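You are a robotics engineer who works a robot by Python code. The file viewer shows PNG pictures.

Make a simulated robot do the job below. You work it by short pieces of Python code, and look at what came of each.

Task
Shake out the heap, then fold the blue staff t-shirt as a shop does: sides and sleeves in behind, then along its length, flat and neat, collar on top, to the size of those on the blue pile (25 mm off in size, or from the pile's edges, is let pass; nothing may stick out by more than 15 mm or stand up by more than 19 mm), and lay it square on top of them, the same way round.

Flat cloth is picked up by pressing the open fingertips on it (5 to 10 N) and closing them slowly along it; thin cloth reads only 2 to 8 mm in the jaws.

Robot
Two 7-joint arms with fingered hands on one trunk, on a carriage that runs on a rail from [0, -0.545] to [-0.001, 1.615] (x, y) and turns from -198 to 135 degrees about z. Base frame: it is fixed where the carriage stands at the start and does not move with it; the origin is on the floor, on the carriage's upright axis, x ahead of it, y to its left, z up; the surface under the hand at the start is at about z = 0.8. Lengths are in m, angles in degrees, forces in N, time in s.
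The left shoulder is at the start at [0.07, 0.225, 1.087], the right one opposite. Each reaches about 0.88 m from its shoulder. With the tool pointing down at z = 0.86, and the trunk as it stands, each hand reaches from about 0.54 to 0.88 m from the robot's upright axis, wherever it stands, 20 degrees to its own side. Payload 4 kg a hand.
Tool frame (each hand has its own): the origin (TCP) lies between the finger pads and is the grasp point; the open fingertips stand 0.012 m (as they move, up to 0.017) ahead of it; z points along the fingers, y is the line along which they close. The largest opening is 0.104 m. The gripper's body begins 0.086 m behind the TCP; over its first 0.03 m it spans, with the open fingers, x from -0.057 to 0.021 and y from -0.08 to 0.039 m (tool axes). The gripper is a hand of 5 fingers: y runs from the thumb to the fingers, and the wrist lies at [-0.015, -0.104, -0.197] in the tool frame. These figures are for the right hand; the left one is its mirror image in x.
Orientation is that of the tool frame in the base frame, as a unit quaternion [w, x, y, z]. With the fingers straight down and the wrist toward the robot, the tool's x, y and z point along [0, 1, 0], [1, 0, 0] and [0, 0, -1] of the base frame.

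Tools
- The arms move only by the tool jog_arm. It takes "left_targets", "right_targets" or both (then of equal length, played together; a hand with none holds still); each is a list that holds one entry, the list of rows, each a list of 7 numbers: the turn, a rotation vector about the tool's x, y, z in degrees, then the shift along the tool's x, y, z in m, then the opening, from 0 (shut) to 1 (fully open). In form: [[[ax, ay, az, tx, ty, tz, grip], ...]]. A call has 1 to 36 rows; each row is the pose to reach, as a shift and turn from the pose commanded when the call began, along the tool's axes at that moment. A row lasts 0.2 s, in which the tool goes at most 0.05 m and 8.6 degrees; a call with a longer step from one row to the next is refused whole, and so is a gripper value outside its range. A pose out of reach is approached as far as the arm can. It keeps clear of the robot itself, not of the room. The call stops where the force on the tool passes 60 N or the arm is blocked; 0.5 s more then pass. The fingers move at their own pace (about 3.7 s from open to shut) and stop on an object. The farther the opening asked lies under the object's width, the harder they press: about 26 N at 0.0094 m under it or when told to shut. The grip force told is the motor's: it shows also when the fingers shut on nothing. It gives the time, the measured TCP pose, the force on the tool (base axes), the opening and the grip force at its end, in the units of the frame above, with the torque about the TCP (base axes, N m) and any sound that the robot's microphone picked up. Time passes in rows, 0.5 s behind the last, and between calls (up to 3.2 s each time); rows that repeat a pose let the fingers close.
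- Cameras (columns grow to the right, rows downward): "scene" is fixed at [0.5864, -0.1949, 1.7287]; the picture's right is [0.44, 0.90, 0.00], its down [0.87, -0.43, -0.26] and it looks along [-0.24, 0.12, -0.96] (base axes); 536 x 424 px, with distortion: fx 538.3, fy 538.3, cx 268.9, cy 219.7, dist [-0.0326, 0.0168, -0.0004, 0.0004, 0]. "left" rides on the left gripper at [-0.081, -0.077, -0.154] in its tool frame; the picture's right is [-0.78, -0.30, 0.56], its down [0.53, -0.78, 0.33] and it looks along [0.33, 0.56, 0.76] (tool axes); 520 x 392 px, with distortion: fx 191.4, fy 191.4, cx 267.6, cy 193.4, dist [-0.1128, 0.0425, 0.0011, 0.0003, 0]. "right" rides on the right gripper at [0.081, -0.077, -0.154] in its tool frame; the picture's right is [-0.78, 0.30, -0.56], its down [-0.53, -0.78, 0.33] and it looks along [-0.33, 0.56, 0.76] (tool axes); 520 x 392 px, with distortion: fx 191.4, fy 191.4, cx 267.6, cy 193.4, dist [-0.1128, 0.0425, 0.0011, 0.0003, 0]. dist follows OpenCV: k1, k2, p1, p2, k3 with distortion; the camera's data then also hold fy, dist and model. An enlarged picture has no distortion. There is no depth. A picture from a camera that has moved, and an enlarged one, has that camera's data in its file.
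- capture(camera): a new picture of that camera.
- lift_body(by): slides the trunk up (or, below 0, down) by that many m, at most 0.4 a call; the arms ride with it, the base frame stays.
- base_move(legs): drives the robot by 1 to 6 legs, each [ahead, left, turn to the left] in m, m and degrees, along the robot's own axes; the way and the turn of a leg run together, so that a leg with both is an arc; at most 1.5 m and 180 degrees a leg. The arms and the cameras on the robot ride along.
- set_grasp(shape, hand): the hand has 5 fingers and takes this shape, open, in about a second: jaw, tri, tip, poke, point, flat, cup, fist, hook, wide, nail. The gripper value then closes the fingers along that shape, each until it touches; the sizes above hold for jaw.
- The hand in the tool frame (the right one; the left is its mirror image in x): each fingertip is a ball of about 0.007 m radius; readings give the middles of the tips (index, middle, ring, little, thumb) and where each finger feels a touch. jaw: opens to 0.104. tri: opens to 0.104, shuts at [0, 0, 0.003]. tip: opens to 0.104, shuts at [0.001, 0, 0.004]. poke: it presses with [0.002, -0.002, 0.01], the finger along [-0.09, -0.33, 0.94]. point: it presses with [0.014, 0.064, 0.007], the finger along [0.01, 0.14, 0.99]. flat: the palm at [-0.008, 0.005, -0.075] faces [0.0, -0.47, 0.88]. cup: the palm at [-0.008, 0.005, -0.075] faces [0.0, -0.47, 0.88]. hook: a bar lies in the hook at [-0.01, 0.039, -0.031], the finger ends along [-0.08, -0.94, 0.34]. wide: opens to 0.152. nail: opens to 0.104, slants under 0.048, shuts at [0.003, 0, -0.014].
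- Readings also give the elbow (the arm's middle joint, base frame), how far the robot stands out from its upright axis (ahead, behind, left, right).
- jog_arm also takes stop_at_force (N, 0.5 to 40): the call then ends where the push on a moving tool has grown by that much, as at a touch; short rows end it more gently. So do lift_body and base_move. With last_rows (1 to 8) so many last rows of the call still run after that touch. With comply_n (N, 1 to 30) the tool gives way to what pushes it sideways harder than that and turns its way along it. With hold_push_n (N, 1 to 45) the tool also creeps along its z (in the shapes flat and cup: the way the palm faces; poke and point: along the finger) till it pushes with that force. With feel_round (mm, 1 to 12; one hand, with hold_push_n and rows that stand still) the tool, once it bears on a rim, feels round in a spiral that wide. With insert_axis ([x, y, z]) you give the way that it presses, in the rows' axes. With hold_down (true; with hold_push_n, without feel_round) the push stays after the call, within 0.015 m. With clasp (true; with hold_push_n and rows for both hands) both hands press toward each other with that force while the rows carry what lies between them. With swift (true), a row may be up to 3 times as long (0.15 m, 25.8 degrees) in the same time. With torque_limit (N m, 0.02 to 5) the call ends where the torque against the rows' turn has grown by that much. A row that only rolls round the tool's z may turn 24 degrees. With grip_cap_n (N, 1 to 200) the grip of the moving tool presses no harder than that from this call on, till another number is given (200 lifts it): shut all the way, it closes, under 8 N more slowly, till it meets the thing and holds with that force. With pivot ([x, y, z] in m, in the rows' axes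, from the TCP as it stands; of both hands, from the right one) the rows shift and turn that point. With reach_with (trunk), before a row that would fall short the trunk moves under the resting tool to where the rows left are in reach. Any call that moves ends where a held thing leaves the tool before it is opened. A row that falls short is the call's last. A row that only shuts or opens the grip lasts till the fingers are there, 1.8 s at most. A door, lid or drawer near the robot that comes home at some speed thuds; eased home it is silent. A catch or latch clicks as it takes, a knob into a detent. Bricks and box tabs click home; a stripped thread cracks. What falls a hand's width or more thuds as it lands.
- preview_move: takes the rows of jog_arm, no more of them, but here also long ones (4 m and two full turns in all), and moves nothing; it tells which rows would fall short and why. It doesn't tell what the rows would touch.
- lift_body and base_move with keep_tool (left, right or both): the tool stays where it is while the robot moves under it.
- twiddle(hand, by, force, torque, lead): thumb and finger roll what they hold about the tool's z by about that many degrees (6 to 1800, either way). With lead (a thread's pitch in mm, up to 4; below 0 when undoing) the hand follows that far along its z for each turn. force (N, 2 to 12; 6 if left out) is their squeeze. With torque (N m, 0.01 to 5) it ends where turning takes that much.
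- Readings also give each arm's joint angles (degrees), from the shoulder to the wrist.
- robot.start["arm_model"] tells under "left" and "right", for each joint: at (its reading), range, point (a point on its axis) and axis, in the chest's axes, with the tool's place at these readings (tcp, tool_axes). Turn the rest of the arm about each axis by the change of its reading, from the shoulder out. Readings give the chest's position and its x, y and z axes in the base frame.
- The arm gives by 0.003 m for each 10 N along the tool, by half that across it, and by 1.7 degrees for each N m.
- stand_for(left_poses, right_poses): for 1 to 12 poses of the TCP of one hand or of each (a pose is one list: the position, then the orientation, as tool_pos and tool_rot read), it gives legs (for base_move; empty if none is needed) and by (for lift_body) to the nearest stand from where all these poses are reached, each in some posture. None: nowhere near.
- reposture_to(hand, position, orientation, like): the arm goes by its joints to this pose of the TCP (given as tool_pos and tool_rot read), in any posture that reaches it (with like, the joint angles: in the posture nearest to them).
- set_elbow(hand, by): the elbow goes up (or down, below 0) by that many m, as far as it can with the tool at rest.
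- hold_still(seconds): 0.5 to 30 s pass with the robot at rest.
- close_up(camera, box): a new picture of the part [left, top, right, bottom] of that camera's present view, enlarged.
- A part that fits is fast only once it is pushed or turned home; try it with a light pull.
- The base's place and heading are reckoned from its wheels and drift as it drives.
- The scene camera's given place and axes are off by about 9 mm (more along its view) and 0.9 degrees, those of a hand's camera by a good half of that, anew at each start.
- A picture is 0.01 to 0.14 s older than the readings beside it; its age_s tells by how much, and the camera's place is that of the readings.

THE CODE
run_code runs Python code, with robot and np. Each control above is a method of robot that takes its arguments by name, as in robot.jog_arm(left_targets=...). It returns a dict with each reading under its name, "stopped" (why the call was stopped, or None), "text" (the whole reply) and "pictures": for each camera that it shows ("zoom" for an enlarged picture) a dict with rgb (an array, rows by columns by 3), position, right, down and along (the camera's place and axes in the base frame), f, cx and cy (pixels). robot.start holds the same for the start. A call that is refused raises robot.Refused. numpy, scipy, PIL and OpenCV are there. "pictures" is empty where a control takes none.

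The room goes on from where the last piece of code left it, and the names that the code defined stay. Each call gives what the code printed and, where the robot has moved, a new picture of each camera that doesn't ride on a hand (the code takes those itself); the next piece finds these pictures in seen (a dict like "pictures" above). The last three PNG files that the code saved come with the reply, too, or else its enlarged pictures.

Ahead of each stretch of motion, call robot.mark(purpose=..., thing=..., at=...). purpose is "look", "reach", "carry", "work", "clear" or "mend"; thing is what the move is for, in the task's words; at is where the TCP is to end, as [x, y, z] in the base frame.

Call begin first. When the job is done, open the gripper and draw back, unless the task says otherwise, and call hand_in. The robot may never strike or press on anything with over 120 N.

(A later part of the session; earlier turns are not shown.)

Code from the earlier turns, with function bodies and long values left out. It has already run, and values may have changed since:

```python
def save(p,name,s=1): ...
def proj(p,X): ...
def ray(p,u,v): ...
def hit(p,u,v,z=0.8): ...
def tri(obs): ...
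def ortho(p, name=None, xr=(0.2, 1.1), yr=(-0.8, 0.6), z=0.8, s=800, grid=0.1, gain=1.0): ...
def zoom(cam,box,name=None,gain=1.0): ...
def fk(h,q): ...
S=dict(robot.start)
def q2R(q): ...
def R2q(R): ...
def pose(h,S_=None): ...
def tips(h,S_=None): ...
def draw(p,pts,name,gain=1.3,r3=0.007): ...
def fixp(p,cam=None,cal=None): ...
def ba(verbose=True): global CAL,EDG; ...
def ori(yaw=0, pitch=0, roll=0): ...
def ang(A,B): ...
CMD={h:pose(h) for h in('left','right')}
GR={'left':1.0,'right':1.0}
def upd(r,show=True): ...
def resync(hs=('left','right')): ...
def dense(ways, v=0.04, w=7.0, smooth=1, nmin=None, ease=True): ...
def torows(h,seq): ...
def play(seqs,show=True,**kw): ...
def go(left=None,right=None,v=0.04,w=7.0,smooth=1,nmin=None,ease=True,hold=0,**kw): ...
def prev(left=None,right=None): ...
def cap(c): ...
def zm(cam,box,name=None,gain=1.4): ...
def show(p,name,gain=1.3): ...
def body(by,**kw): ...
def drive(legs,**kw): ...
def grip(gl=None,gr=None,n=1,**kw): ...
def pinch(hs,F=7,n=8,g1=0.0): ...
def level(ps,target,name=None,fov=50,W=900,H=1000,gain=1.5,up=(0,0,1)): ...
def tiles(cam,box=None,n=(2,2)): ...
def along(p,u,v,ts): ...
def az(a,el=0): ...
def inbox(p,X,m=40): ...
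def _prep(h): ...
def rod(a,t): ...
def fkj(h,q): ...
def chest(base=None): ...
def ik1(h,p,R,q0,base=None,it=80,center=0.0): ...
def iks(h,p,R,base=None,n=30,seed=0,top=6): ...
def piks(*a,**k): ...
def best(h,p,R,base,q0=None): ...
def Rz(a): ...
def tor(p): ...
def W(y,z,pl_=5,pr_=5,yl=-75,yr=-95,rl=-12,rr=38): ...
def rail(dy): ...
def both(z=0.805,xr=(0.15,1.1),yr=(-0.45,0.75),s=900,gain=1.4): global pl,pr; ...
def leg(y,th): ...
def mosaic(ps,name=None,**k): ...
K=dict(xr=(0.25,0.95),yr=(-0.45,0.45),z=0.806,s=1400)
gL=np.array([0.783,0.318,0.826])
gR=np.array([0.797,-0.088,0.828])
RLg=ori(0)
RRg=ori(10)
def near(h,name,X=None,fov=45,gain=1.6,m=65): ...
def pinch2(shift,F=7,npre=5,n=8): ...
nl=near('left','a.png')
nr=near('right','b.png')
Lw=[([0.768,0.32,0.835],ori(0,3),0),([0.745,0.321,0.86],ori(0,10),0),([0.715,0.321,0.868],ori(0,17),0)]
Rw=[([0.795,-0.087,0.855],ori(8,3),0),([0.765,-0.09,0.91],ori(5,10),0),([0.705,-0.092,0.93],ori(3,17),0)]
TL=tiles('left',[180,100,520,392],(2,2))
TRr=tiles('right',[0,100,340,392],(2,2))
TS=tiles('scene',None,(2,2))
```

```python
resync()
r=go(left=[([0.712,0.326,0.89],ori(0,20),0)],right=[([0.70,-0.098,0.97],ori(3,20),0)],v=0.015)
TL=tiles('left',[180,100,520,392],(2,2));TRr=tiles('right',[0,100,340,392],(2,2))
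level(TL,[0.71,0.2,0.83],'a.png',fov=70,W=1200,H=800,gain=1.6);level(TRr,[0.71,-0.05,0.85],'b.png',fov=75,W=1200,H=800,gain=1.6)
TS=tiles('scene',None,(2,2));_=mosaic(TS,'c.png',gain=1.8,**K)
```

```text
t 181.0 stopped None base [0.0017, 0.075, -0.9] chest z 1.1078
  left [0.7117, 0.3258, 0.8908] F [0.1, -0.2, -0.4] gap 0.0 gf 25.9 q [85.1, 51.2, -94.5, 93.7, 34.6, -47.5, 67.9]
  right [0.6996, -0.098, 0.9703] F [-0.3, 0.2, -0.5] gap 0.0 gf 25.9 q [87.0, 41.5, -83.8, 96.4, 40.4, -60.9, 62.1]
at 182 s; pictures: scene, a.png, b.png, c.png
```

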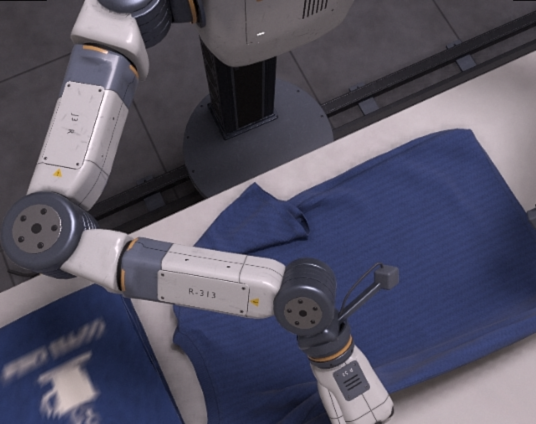

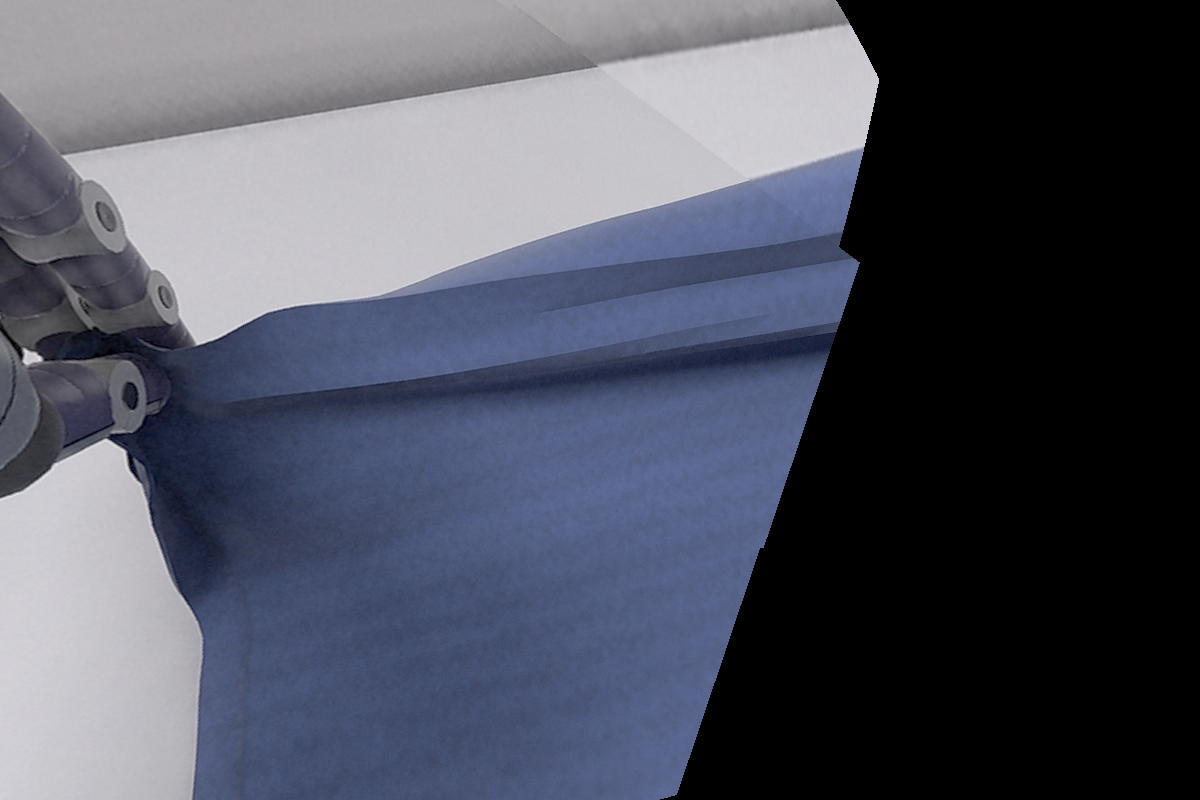

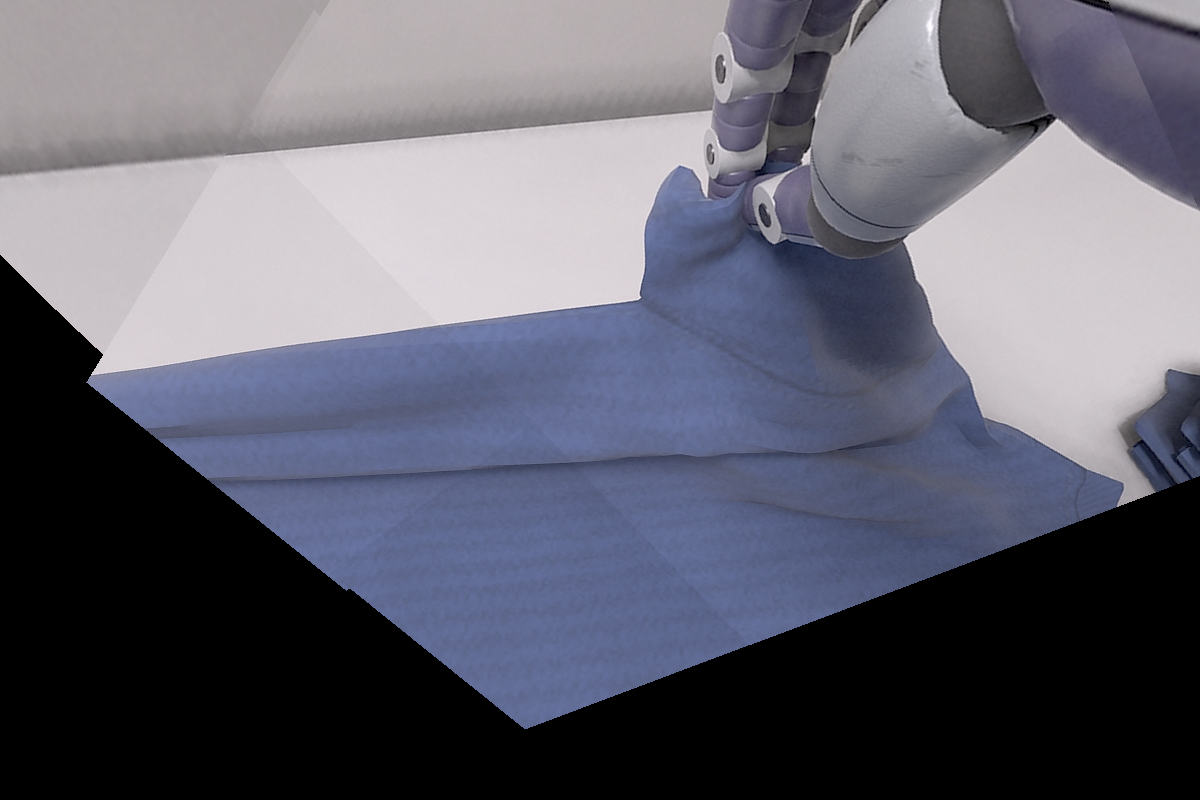

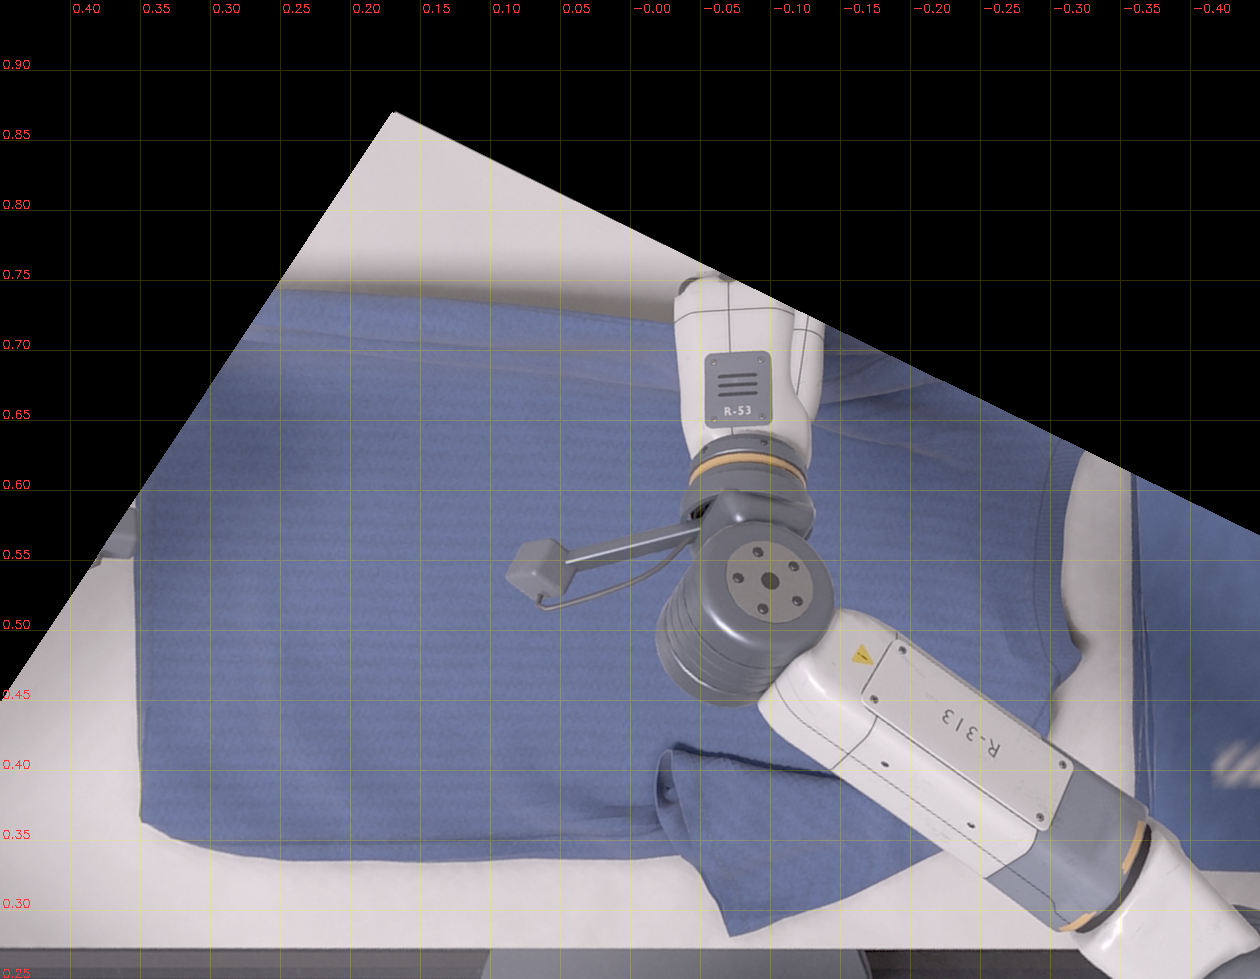

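```python
r=go(left=[([0.705,0.322,0.935],ori(0,25),0)],right=[([0.70,-0.10,1.005],ori(3,25),0)],v=0.015)
TL=tiles('left',[180,100,520,392],(2,2));TRr=tiles('right',[0,100,340,392],(2,2))
VL=level(TL,[0.71,0.2,0.85],'a.png',fov=70,W=1200,H=800,gain=1.6);VR=level(TRr,[0.71,-0.05,0.87],'b.png',fov=75,W=1200,H=800,gain=1.6)
TS=tiles('scene',None,(2,2));_=mosaic(TS,'c.png',gain=1.8,**K)
```

```text
t 183.7 stopped None base [0.0017, 0.075, -0.9] chest z 1.1057
  left [0.7051, 0.3225, 0.9354] F [0.2, -0.1, -0.7] gap 0.0 gf 25.7 q [88.2, 53.8, -93.7, 99.4, 31.0, -49.8, 71.2]
  right [0.7, -0.1, 1.0045] F [0.2, 0.3, -0.5] gap 0.0 gf 26.0 q [89.4, 43.0, -83.4, 99.2, 37.4, -60.9, 64.0]
at 184 s; pictures: scene, a.png, b.png, c.png
```

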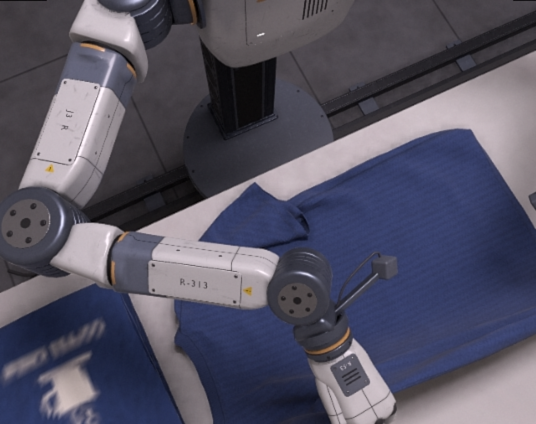

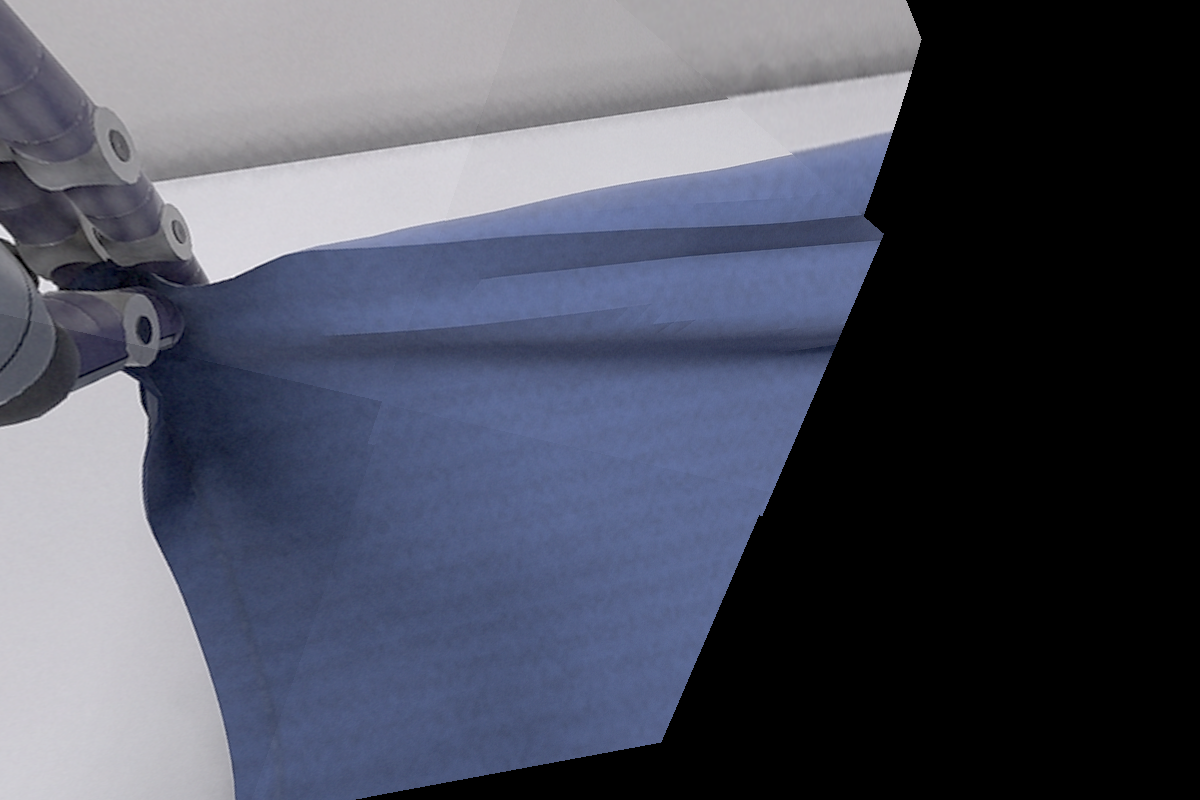

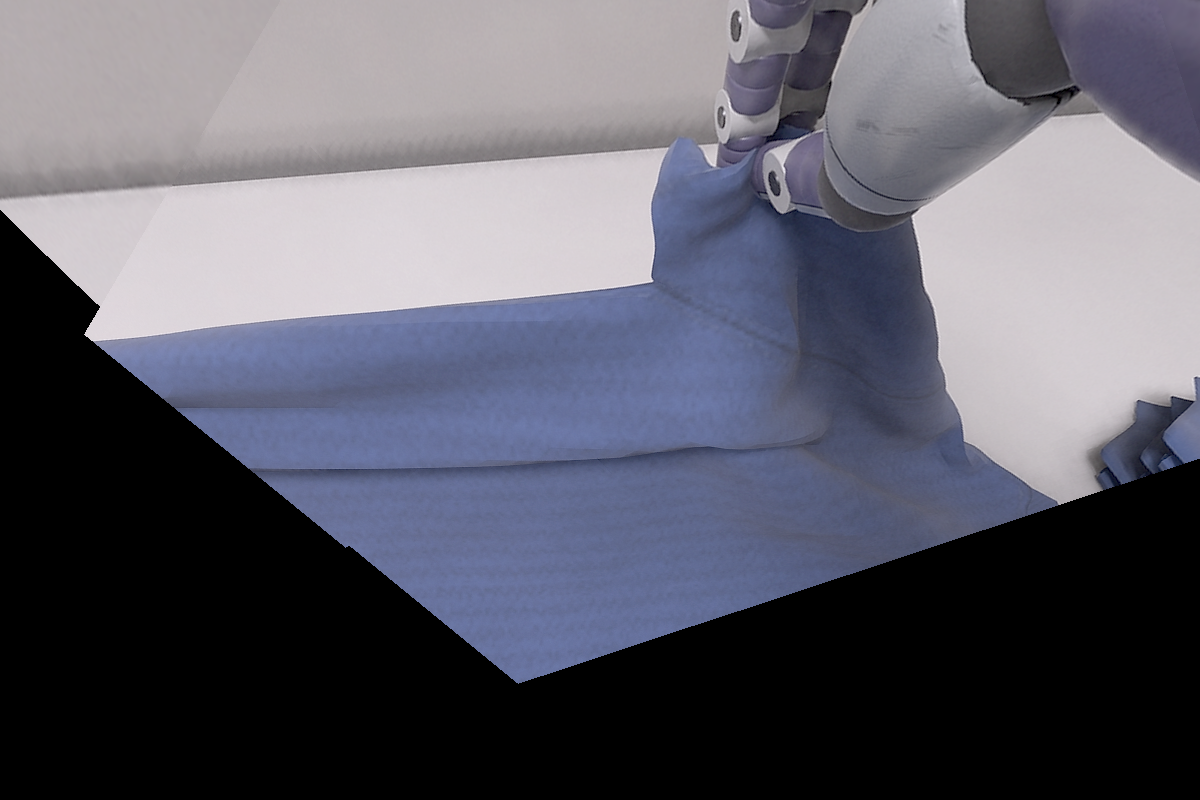

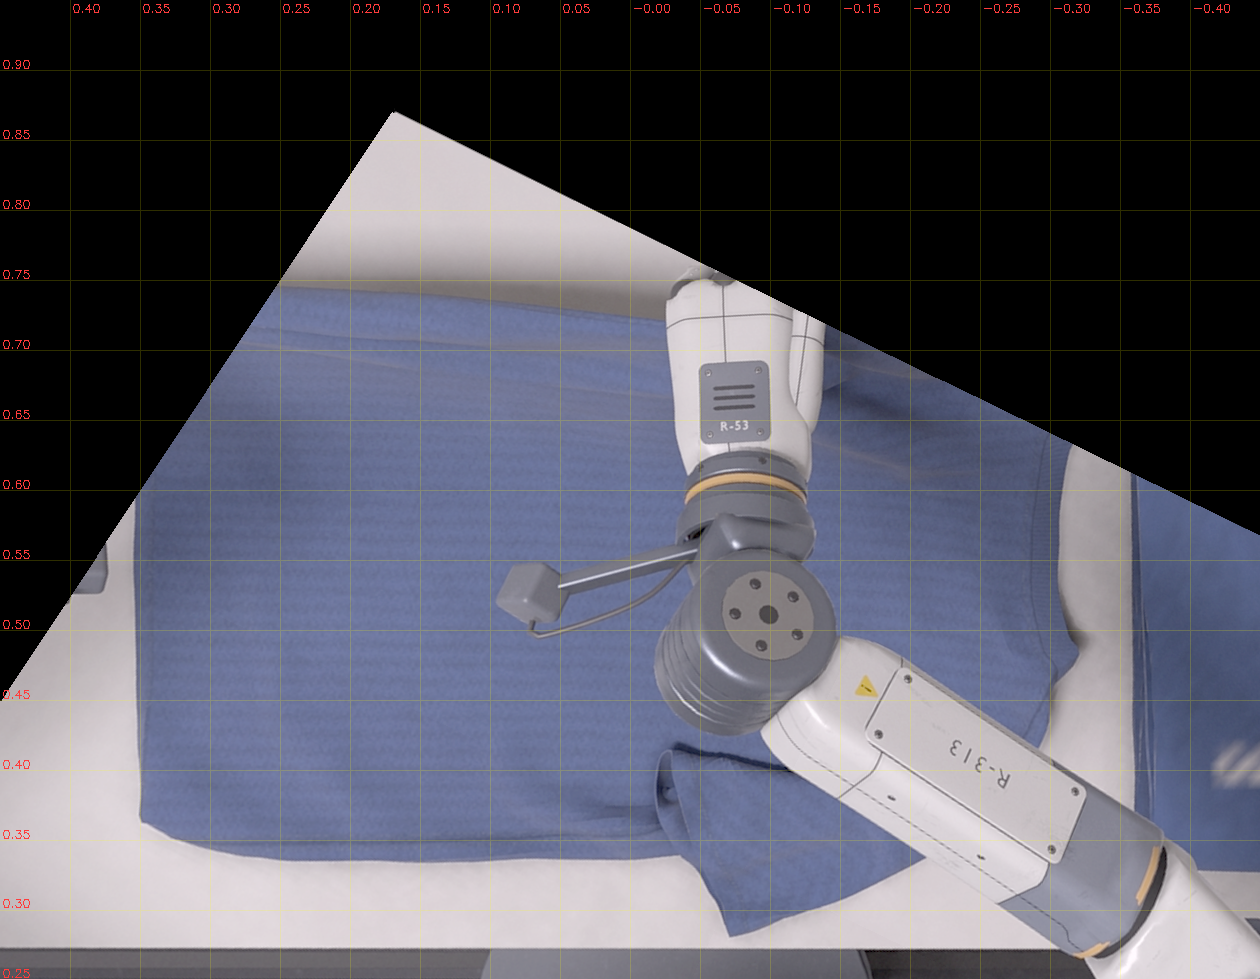

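```python
robot.mark(purpose='work',thing='blue staff t-shirt (fold the far side and sleeve in)',at=[0.595,-0.095,0.84])
Lw=[([0.70,0.322,0.88],ori(0,28),0),([0.683,0.321,0.853],ori(0,32),0),([0.666,0.321,0.836],ori(0,35),0)]
Rw=[([0.685,-0.10,0.945],ori(3,28),0),([0.64,-0.099,0.892],ori(3,32),0),([0.598,-0.098,0.845],ori(3,35),0)]
r=go(left=Lw,right=Rw,v=0.02); print(S['left_elbow'],S['right_elbow'])
TL=tiles('left',[180,100,520,392],(2,2));TRr=tiles('right',[0,100,340,392],(2,2))
VL=level(TL,[0.68,0.2,0.82],'a.png',fov=70,W=1200,H=800,gain=1.6);VR=level(TRr,[0.66,-0.08,0.82],'b.png',fov=75,W=1200,H=800,gain=1.6)
TS=tiles('scene',None,(2,2));_=mosaic(TS,'c.png',gain=1.8,**K)
```

```text
t 186.9 stopped None base [0.0017, 0.0751, -0.9] chest z 1.1079
  left [0.6656, 0.3215, 0.8369] F [0.3, 0.0, -0.4] gap 0.0 gf 26.0 q [68.0, 56.9, -91.6, 105.6, -6.8, -49.8, 95.5]
  right [0.5977, -0.0982, 0.8452] F [0.0, 0.4, -0.1] gap 0.0 gf 26.1 q [63.2, 51.3, -88.9, 118.6, -8.9, -63.6, 91.5]
[0.264, 0.567, 1.032] [0.267, -0.41, 1.005]
at 187 s; pictures: scene, a.png, b.png, c.png
```

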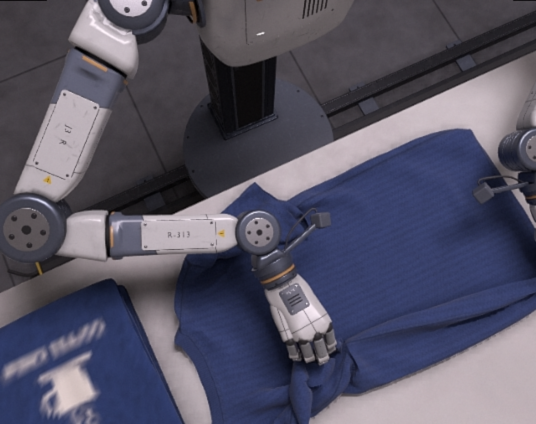

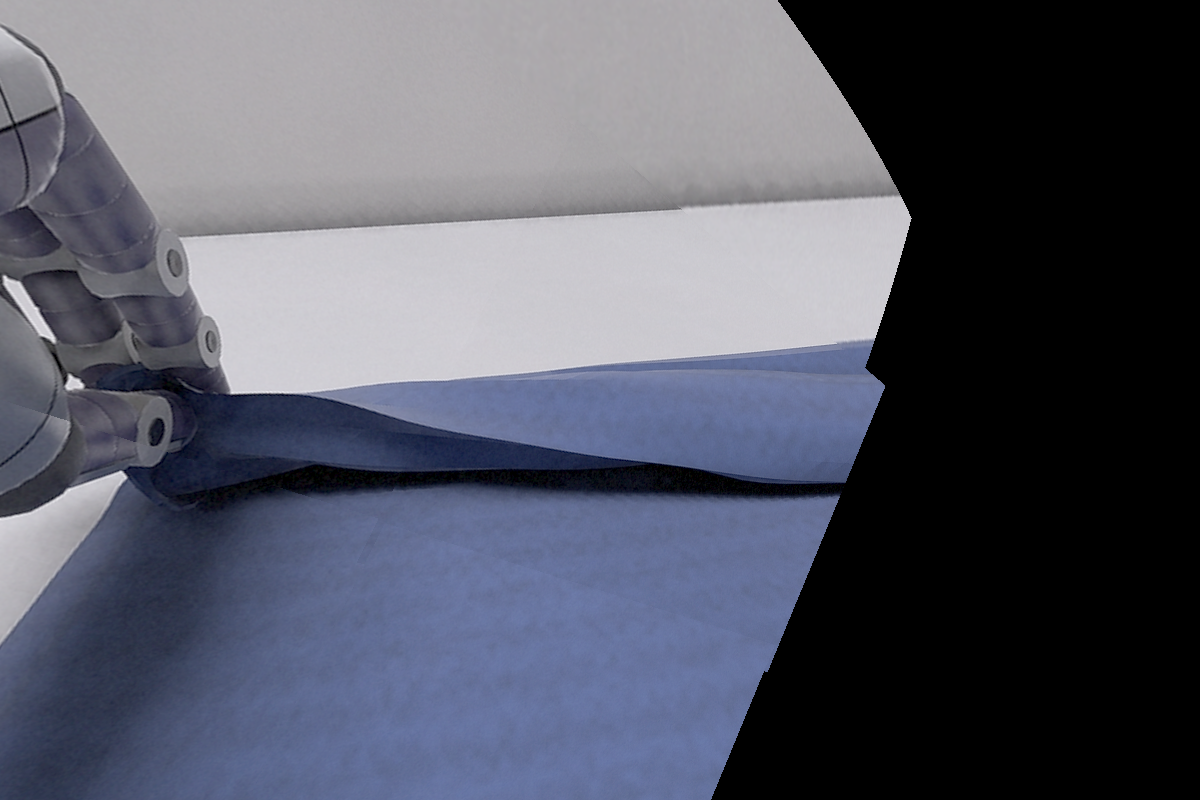

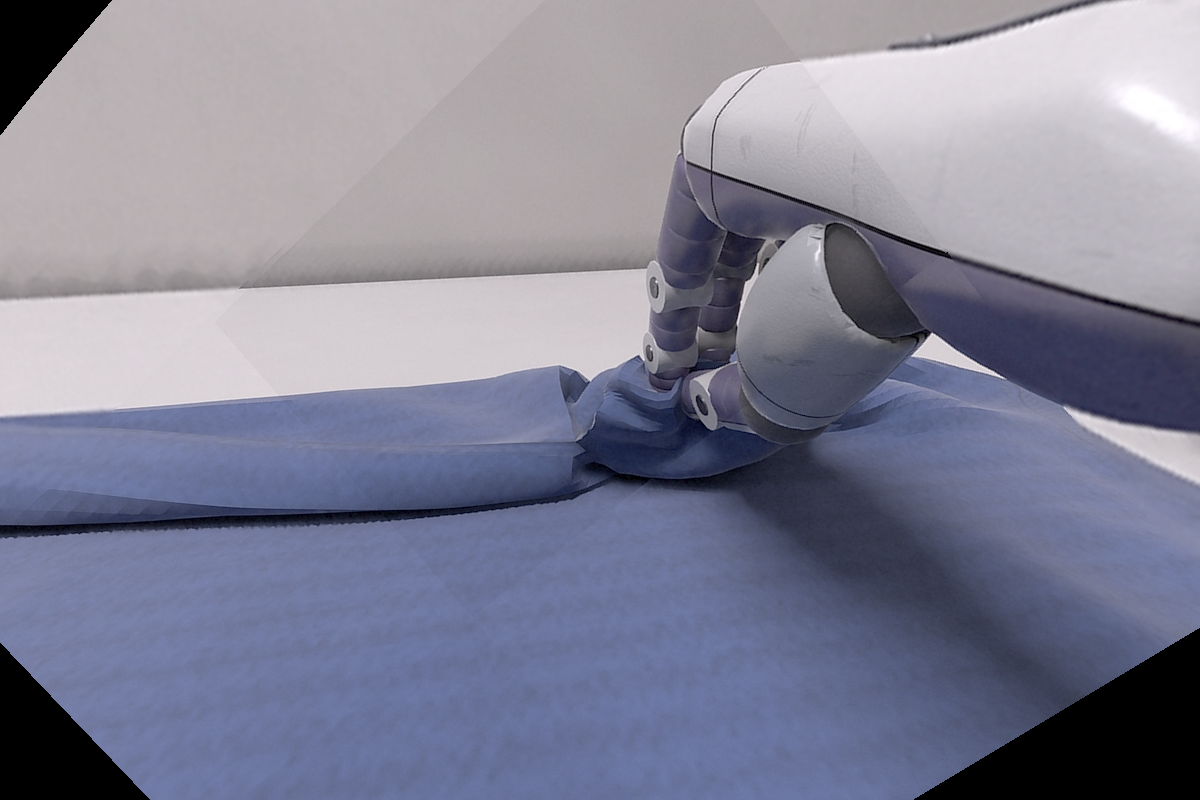

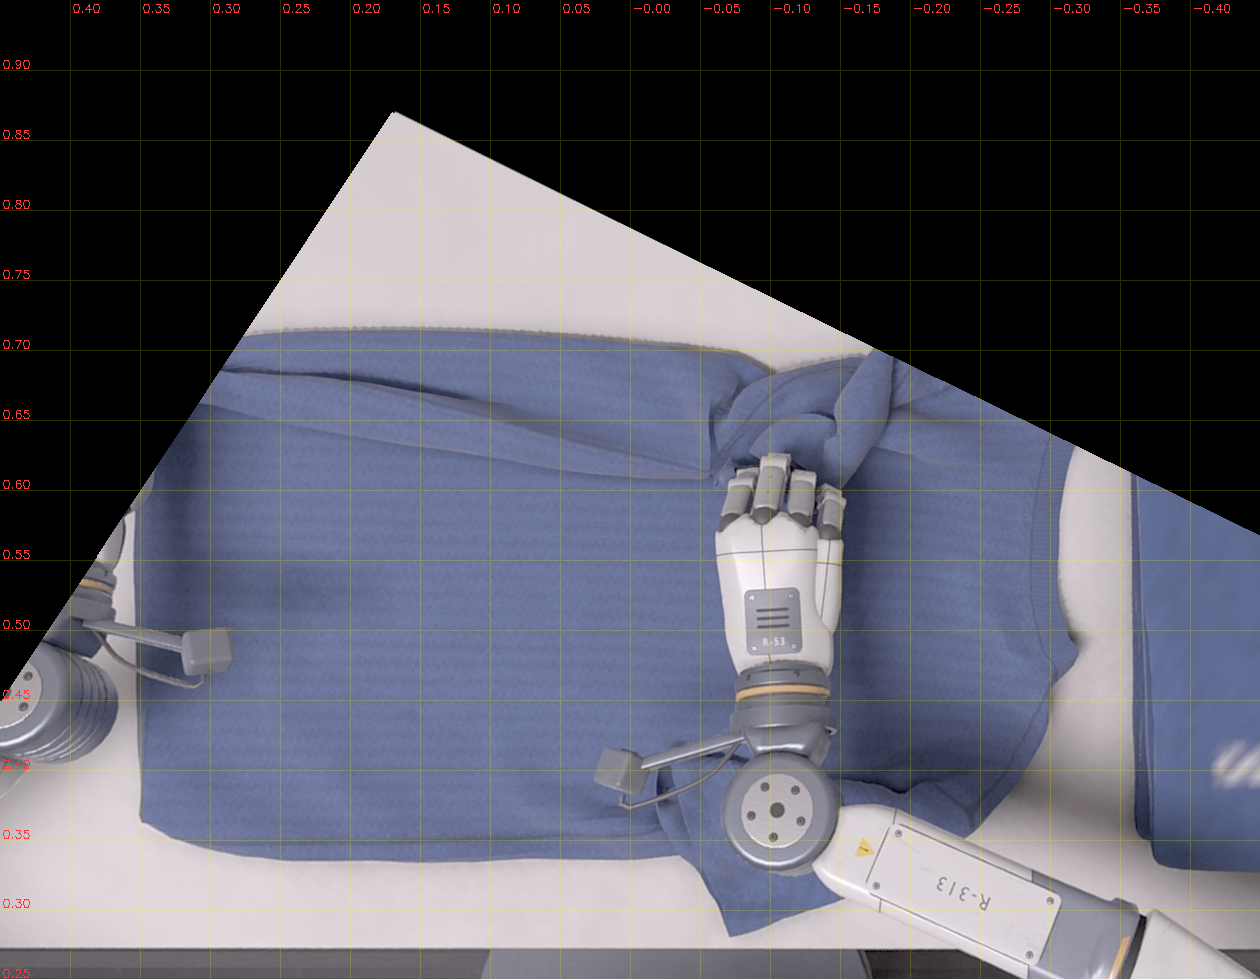

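```python
r=go(left=[([0.658,0.321,0.83],None,0)],right=[([0.57,-0.10,0.835],None,0)],v=0.012)
_=mosaic([zm('scene',[230,280,420,424])],'c.png',gain=1.8,xr=(0.5,0.78),yr=(-0.33,0.1),z=0.815,s=2600)
robot.mark(purpose='clear',thing='blue staff t-shirt',at=[0.55,-0.2,1.0])
r=grip(gl=0.35,gr=0.35,n=3)
r=go(left=[([0.625,0.321,0.85],ori(0,35),0.4),([0.60,0.33,0.92],ori(0,20),0.4),([0.58,0.35,1.0],ori(0,0),0.4)],right=[([0.54,-0.10,0.856],ori(3,35),0.4),([0.535,-0.14,0.92],ori(3,20),0.4),([0.58,-0.25,1.02],ori(0,0),0.4)],v=0.03)
TL=tiles('left',None,(2,2));TRr=tiles('right',None,(3,3))
mosaic(TL,'a.png',**K);_=mosaic(TRr,'b.png',xr=(0.45,0.80),yr=(-0.37,0.1),z=0.812,s=2600,grid=0.02)
```

```text
t 188.1 stopped None base [0.0017, 0.0751, -0.9] chest z 1.1077
  left [0.6579, 0.3218, 0.831] F [0.4, 0.2, 0.1] gap 0.0 gf 25.5 q [66.9, 57.4, -91.6, 106.7, -8.2, -50.4, 96.4]
  right [0.5702, -0.1, 0.8354] F [0.1, 0.4, 0.2] gap 0.0 gf 26.0 q [61.2, 53.2, -90.6, 122.8, -12.5, -66.3, 93.4]
t 189.9 stopped None base [0.0017, 0.075, -0.9] chest z 1.1077
  left [0.658, 0.3216, 0.8309] F [0.4, 0.2, -0.2] gap 0.0348 gf 0.1 q [66.9, 57.4, -91.6, 106.7, -8.2, -50.4, 96.3]
  right [0.5702, -0.1, 0.8351] F [-0.1, 0.2, 0.3] gap 0.0356 gf 0.0 q [61.2, 53.2, -90.6, 122.8, -12.4, -66.3, 93.4]
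t 192.6 stopped None base [0.0017, 0.0751, -0.9] chest z 1.1064
  left [0.5804, 0.3499, 1.0007] F [0.1, 0.1, 0.1] gap 0.0395 gf 0.1 q [100.0, 62.3, -86.5, 108.3, 71.1, -75.0, 48.9]
  right [0.5802, -0.2504, 1.0205] F [-0.3, 0.1, -0.3] gap 0.0398 gf 0.1 q [94.1, 63.4, -76.0, 104.1, 72.4, -77.9, 39.9]
at 193 s; pictures: scene, c.png, a.png, b.png
```

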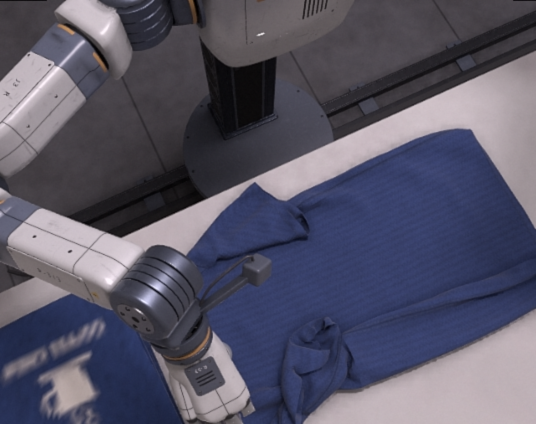

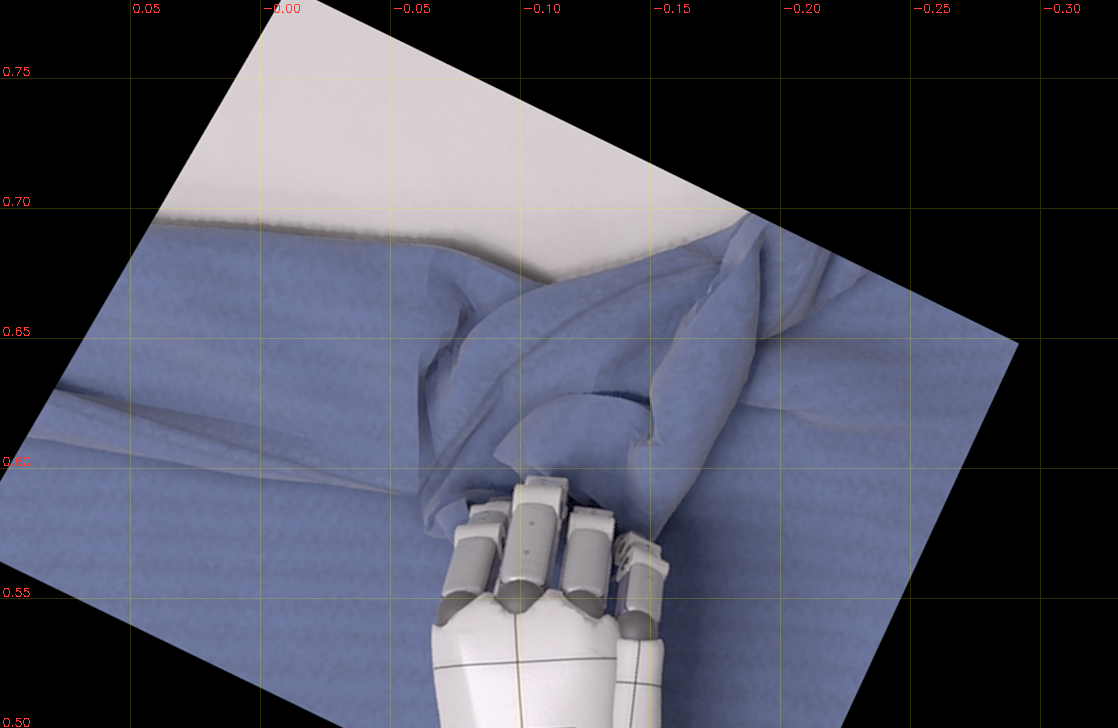

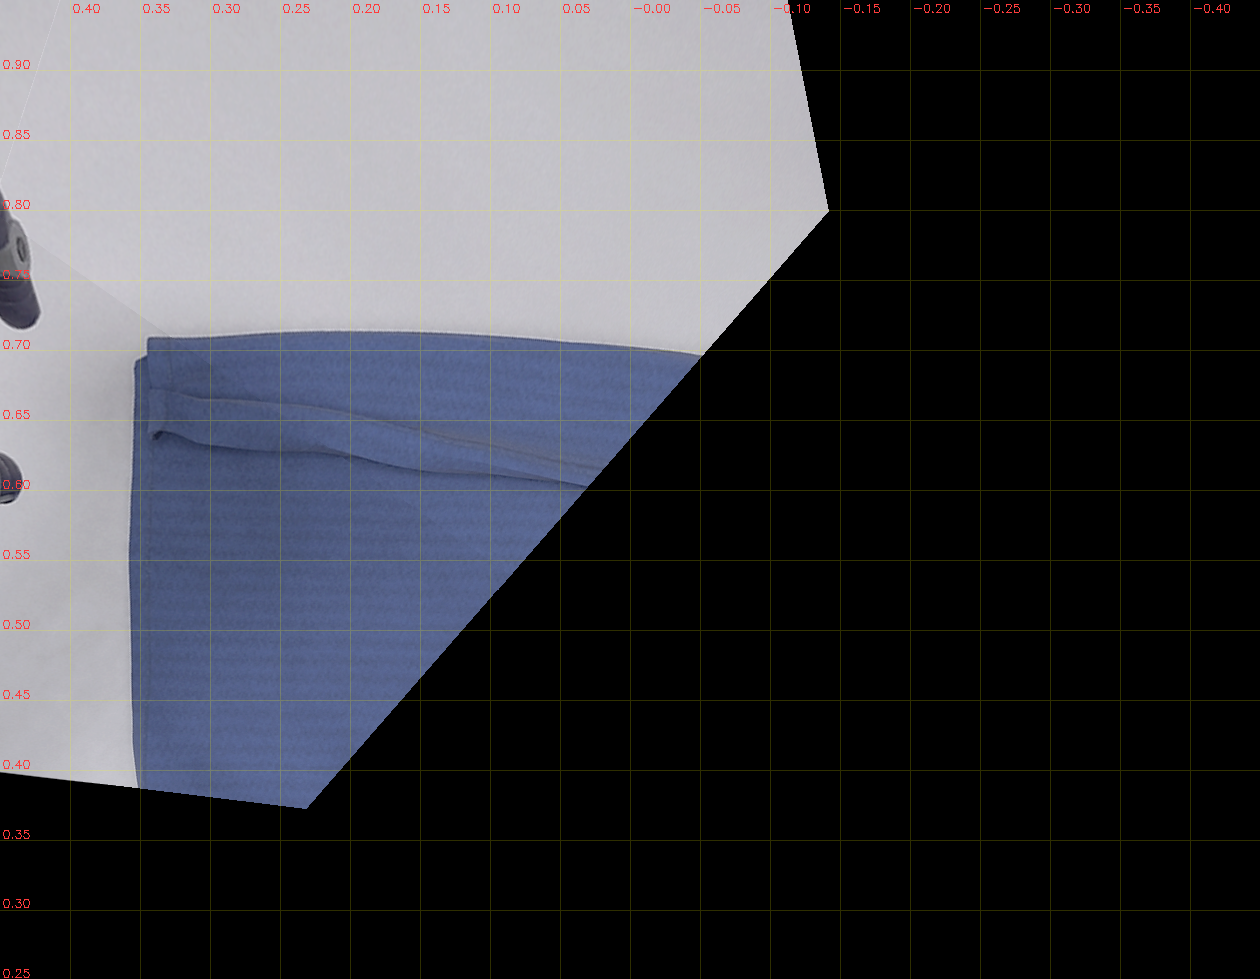

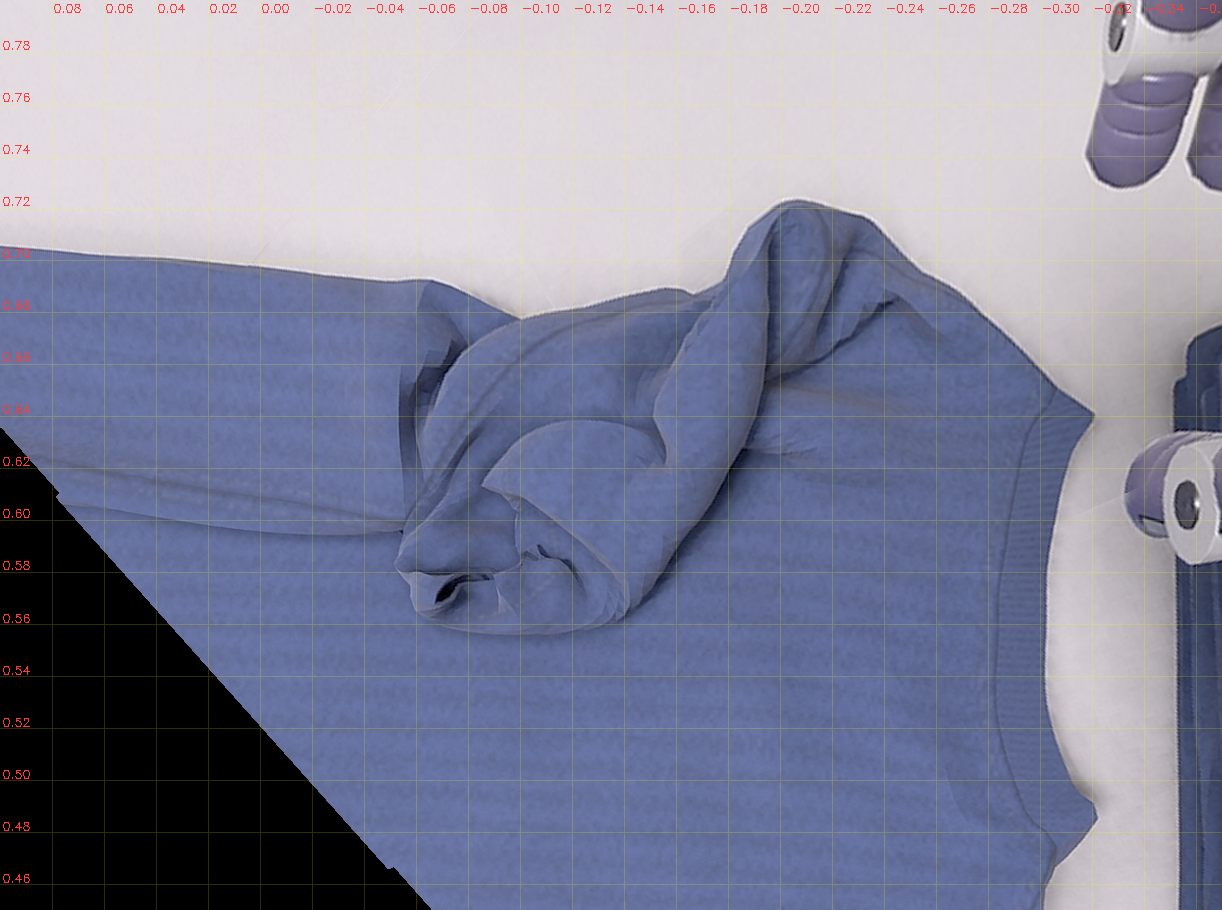

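```python
X0=np.array([0.62,-0.13,0.82])
zq=zm('right',inbox(TRr[0],X0,50)); VR=level([TRr[0],zq],X0,'a.png',fov=26,W=1100,H=900,gain=1.7,up=(1,0,0))
zs=zm('scene',[262,305,372,424]); VS=level([zs],X0,'b.png',fov=12,W=1100,H=900,gain=2.0,up=(1,0,0))
```

```text
at 193 s; pictures: a.png, b.png
```

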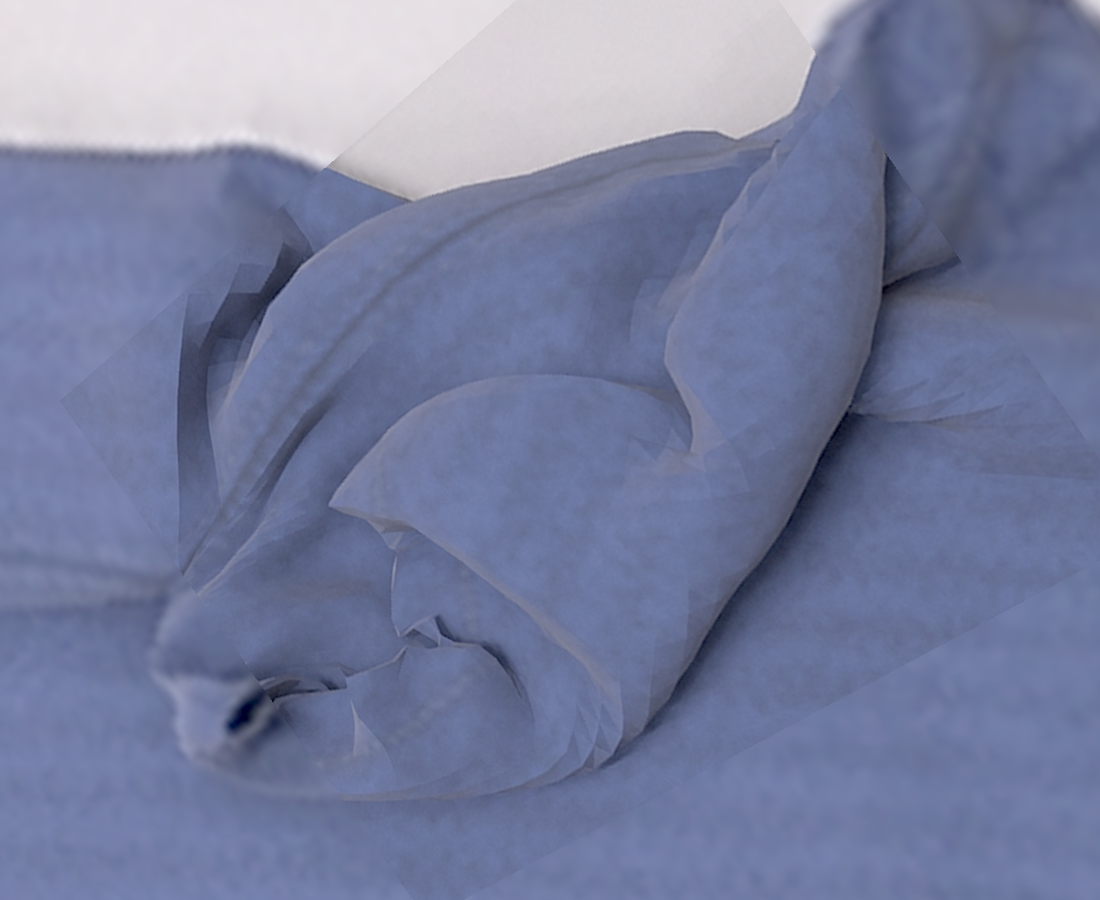

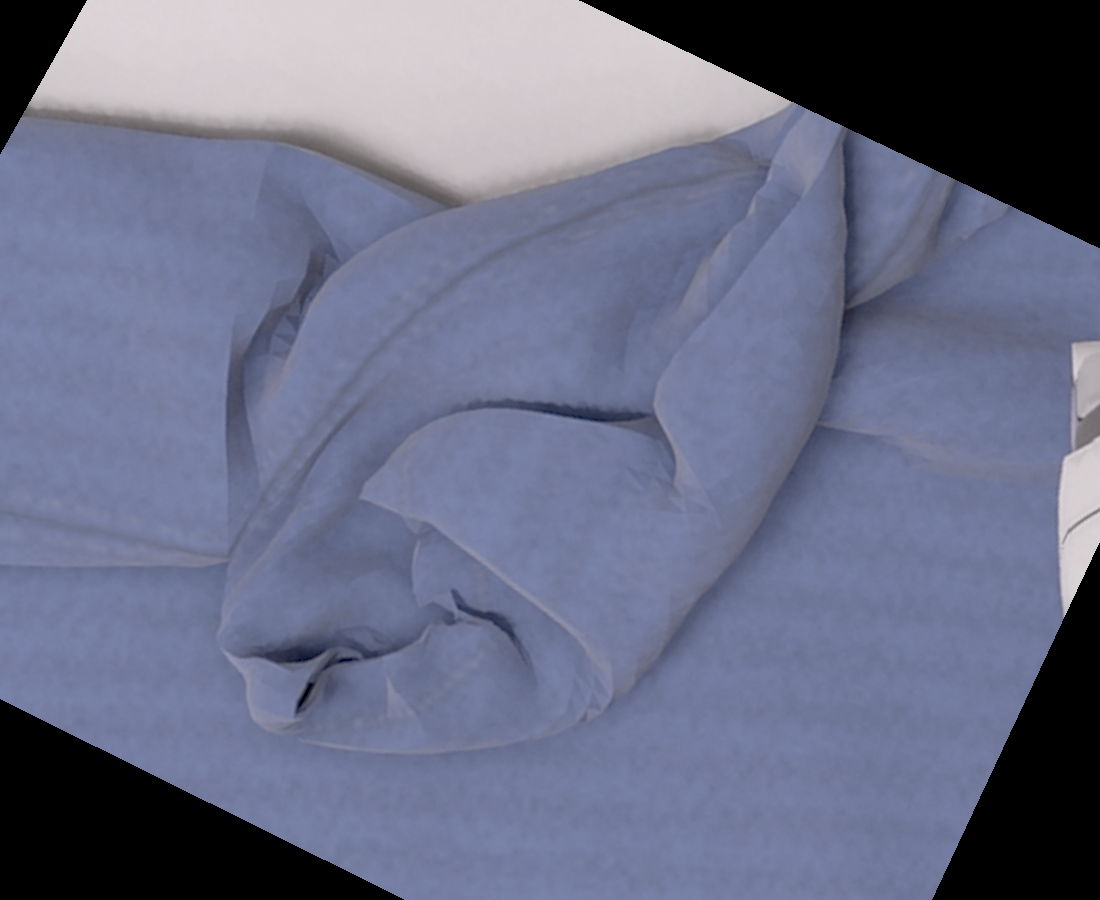

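```python
for nme,a,b in [('tip',(330,505),(361,497)),('corner',(668,360),(657,400)),('notch',(692,452),(678,482)),('hemnotch',(395,548),(418,530)),('hem2',(437,616),(455,591)),('fold end',(600,768),(590,720)),('armpit',(183,572),(230,557)),('crook',(852,405),(822,425)),('crook2',(884,286),(846,308)),('ridge',(600,662),(590,650))]:
    X,e=tri([(VR,*a),(VS,*b)]); print(nme,X.round(3),round(e[0]*1000,1))
```

```text
tip [ 0.61  -0.089  0.824] 0.1
corner [ 0.63  -0.154  0.839] 0.2
notch [ 0.612 -0.158  0.839] 0.5
hemnotch [ 0.602 -0.101  0.818] 0.4
hem2 [ 0.589 -0.109  0.818] 0.3
fold end [ 0.561 -0.138  0.812] 0.0
armpit [ 0.597 -0.061  0.825] 0.5
crook [ 0.625 -0.188  0.823] 1.3
crook2 [ 0.651 -0.194  0.818] 0.2
ridge [ 0.577 -0.14   0.832] 0.4
at 193 s; pictures: none, as the robot has not moved
```

```python
gR=np.array([0.610,-0.116,0.842]); RRg=ori(-12)
robot.mark(purpose='mend',thing='blue staff t-shirt (far sleeve bunched)',at=[0.61,-0.116,0.825])
r=go(right=[(gR+[-0.005,-0.02,0.07],RRg,0.3),(gR,RRg,0.27)],v=0.035)
nr=near('right','a.png',fov=40)
r=pinch2({'right':[0,0,0]},F=5,npre=6,n=7)
nr=near('right','b.png',fov=40)
```

```text
t 195.0 stopped None base [0.0017, 0.0751, -0.9] chest z 1.1053
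  left [0.5804, 0.3499, 1.0006] F [0.1, 0.2, 0.2] gap 0.0395 gf 0.1 q [100.1, 62.2, -86.5, 108.2, 71.1, -75.1, 48.9]
  right [0.6099, -0.1162, 0.8417] F [0.2, -0.2, 0.1] gap 0.0302 gf 0.1 q [80.4, 42.5, -88.7, 102.4, 45.8, -75.9, 76.9]
t 201.6 stopped None base [0.0017, 0.0751, -0.9] chest z 1.1053
  left [0.5796, 0.3503, 1.0009] F [0.2, 0.0, 0.1] gap 0.0395 gf 0.0 q [100.1, 62.3, -86.4, 108.3, 71.1, -75.1, 48.9]
  right [0.6112, -0.1158, 0.8155] F [0.4, 0.3, 4.6] gap 0.0044 gf 25.6 q [77.5, 42.0, -89.5, 101.1, 42.8, -73.7, 78.0]
right [[0.0044, 0.0109, 0.004], [-0.0117, 0.0085, 0.003], [-0.0272, 0.0046, 0.0], [-0.0426, 0.0068, -0.012], [-0.0005, -0.0001, -0.0006]]
at 202 s; pictures: scene, a.png, b.png
```

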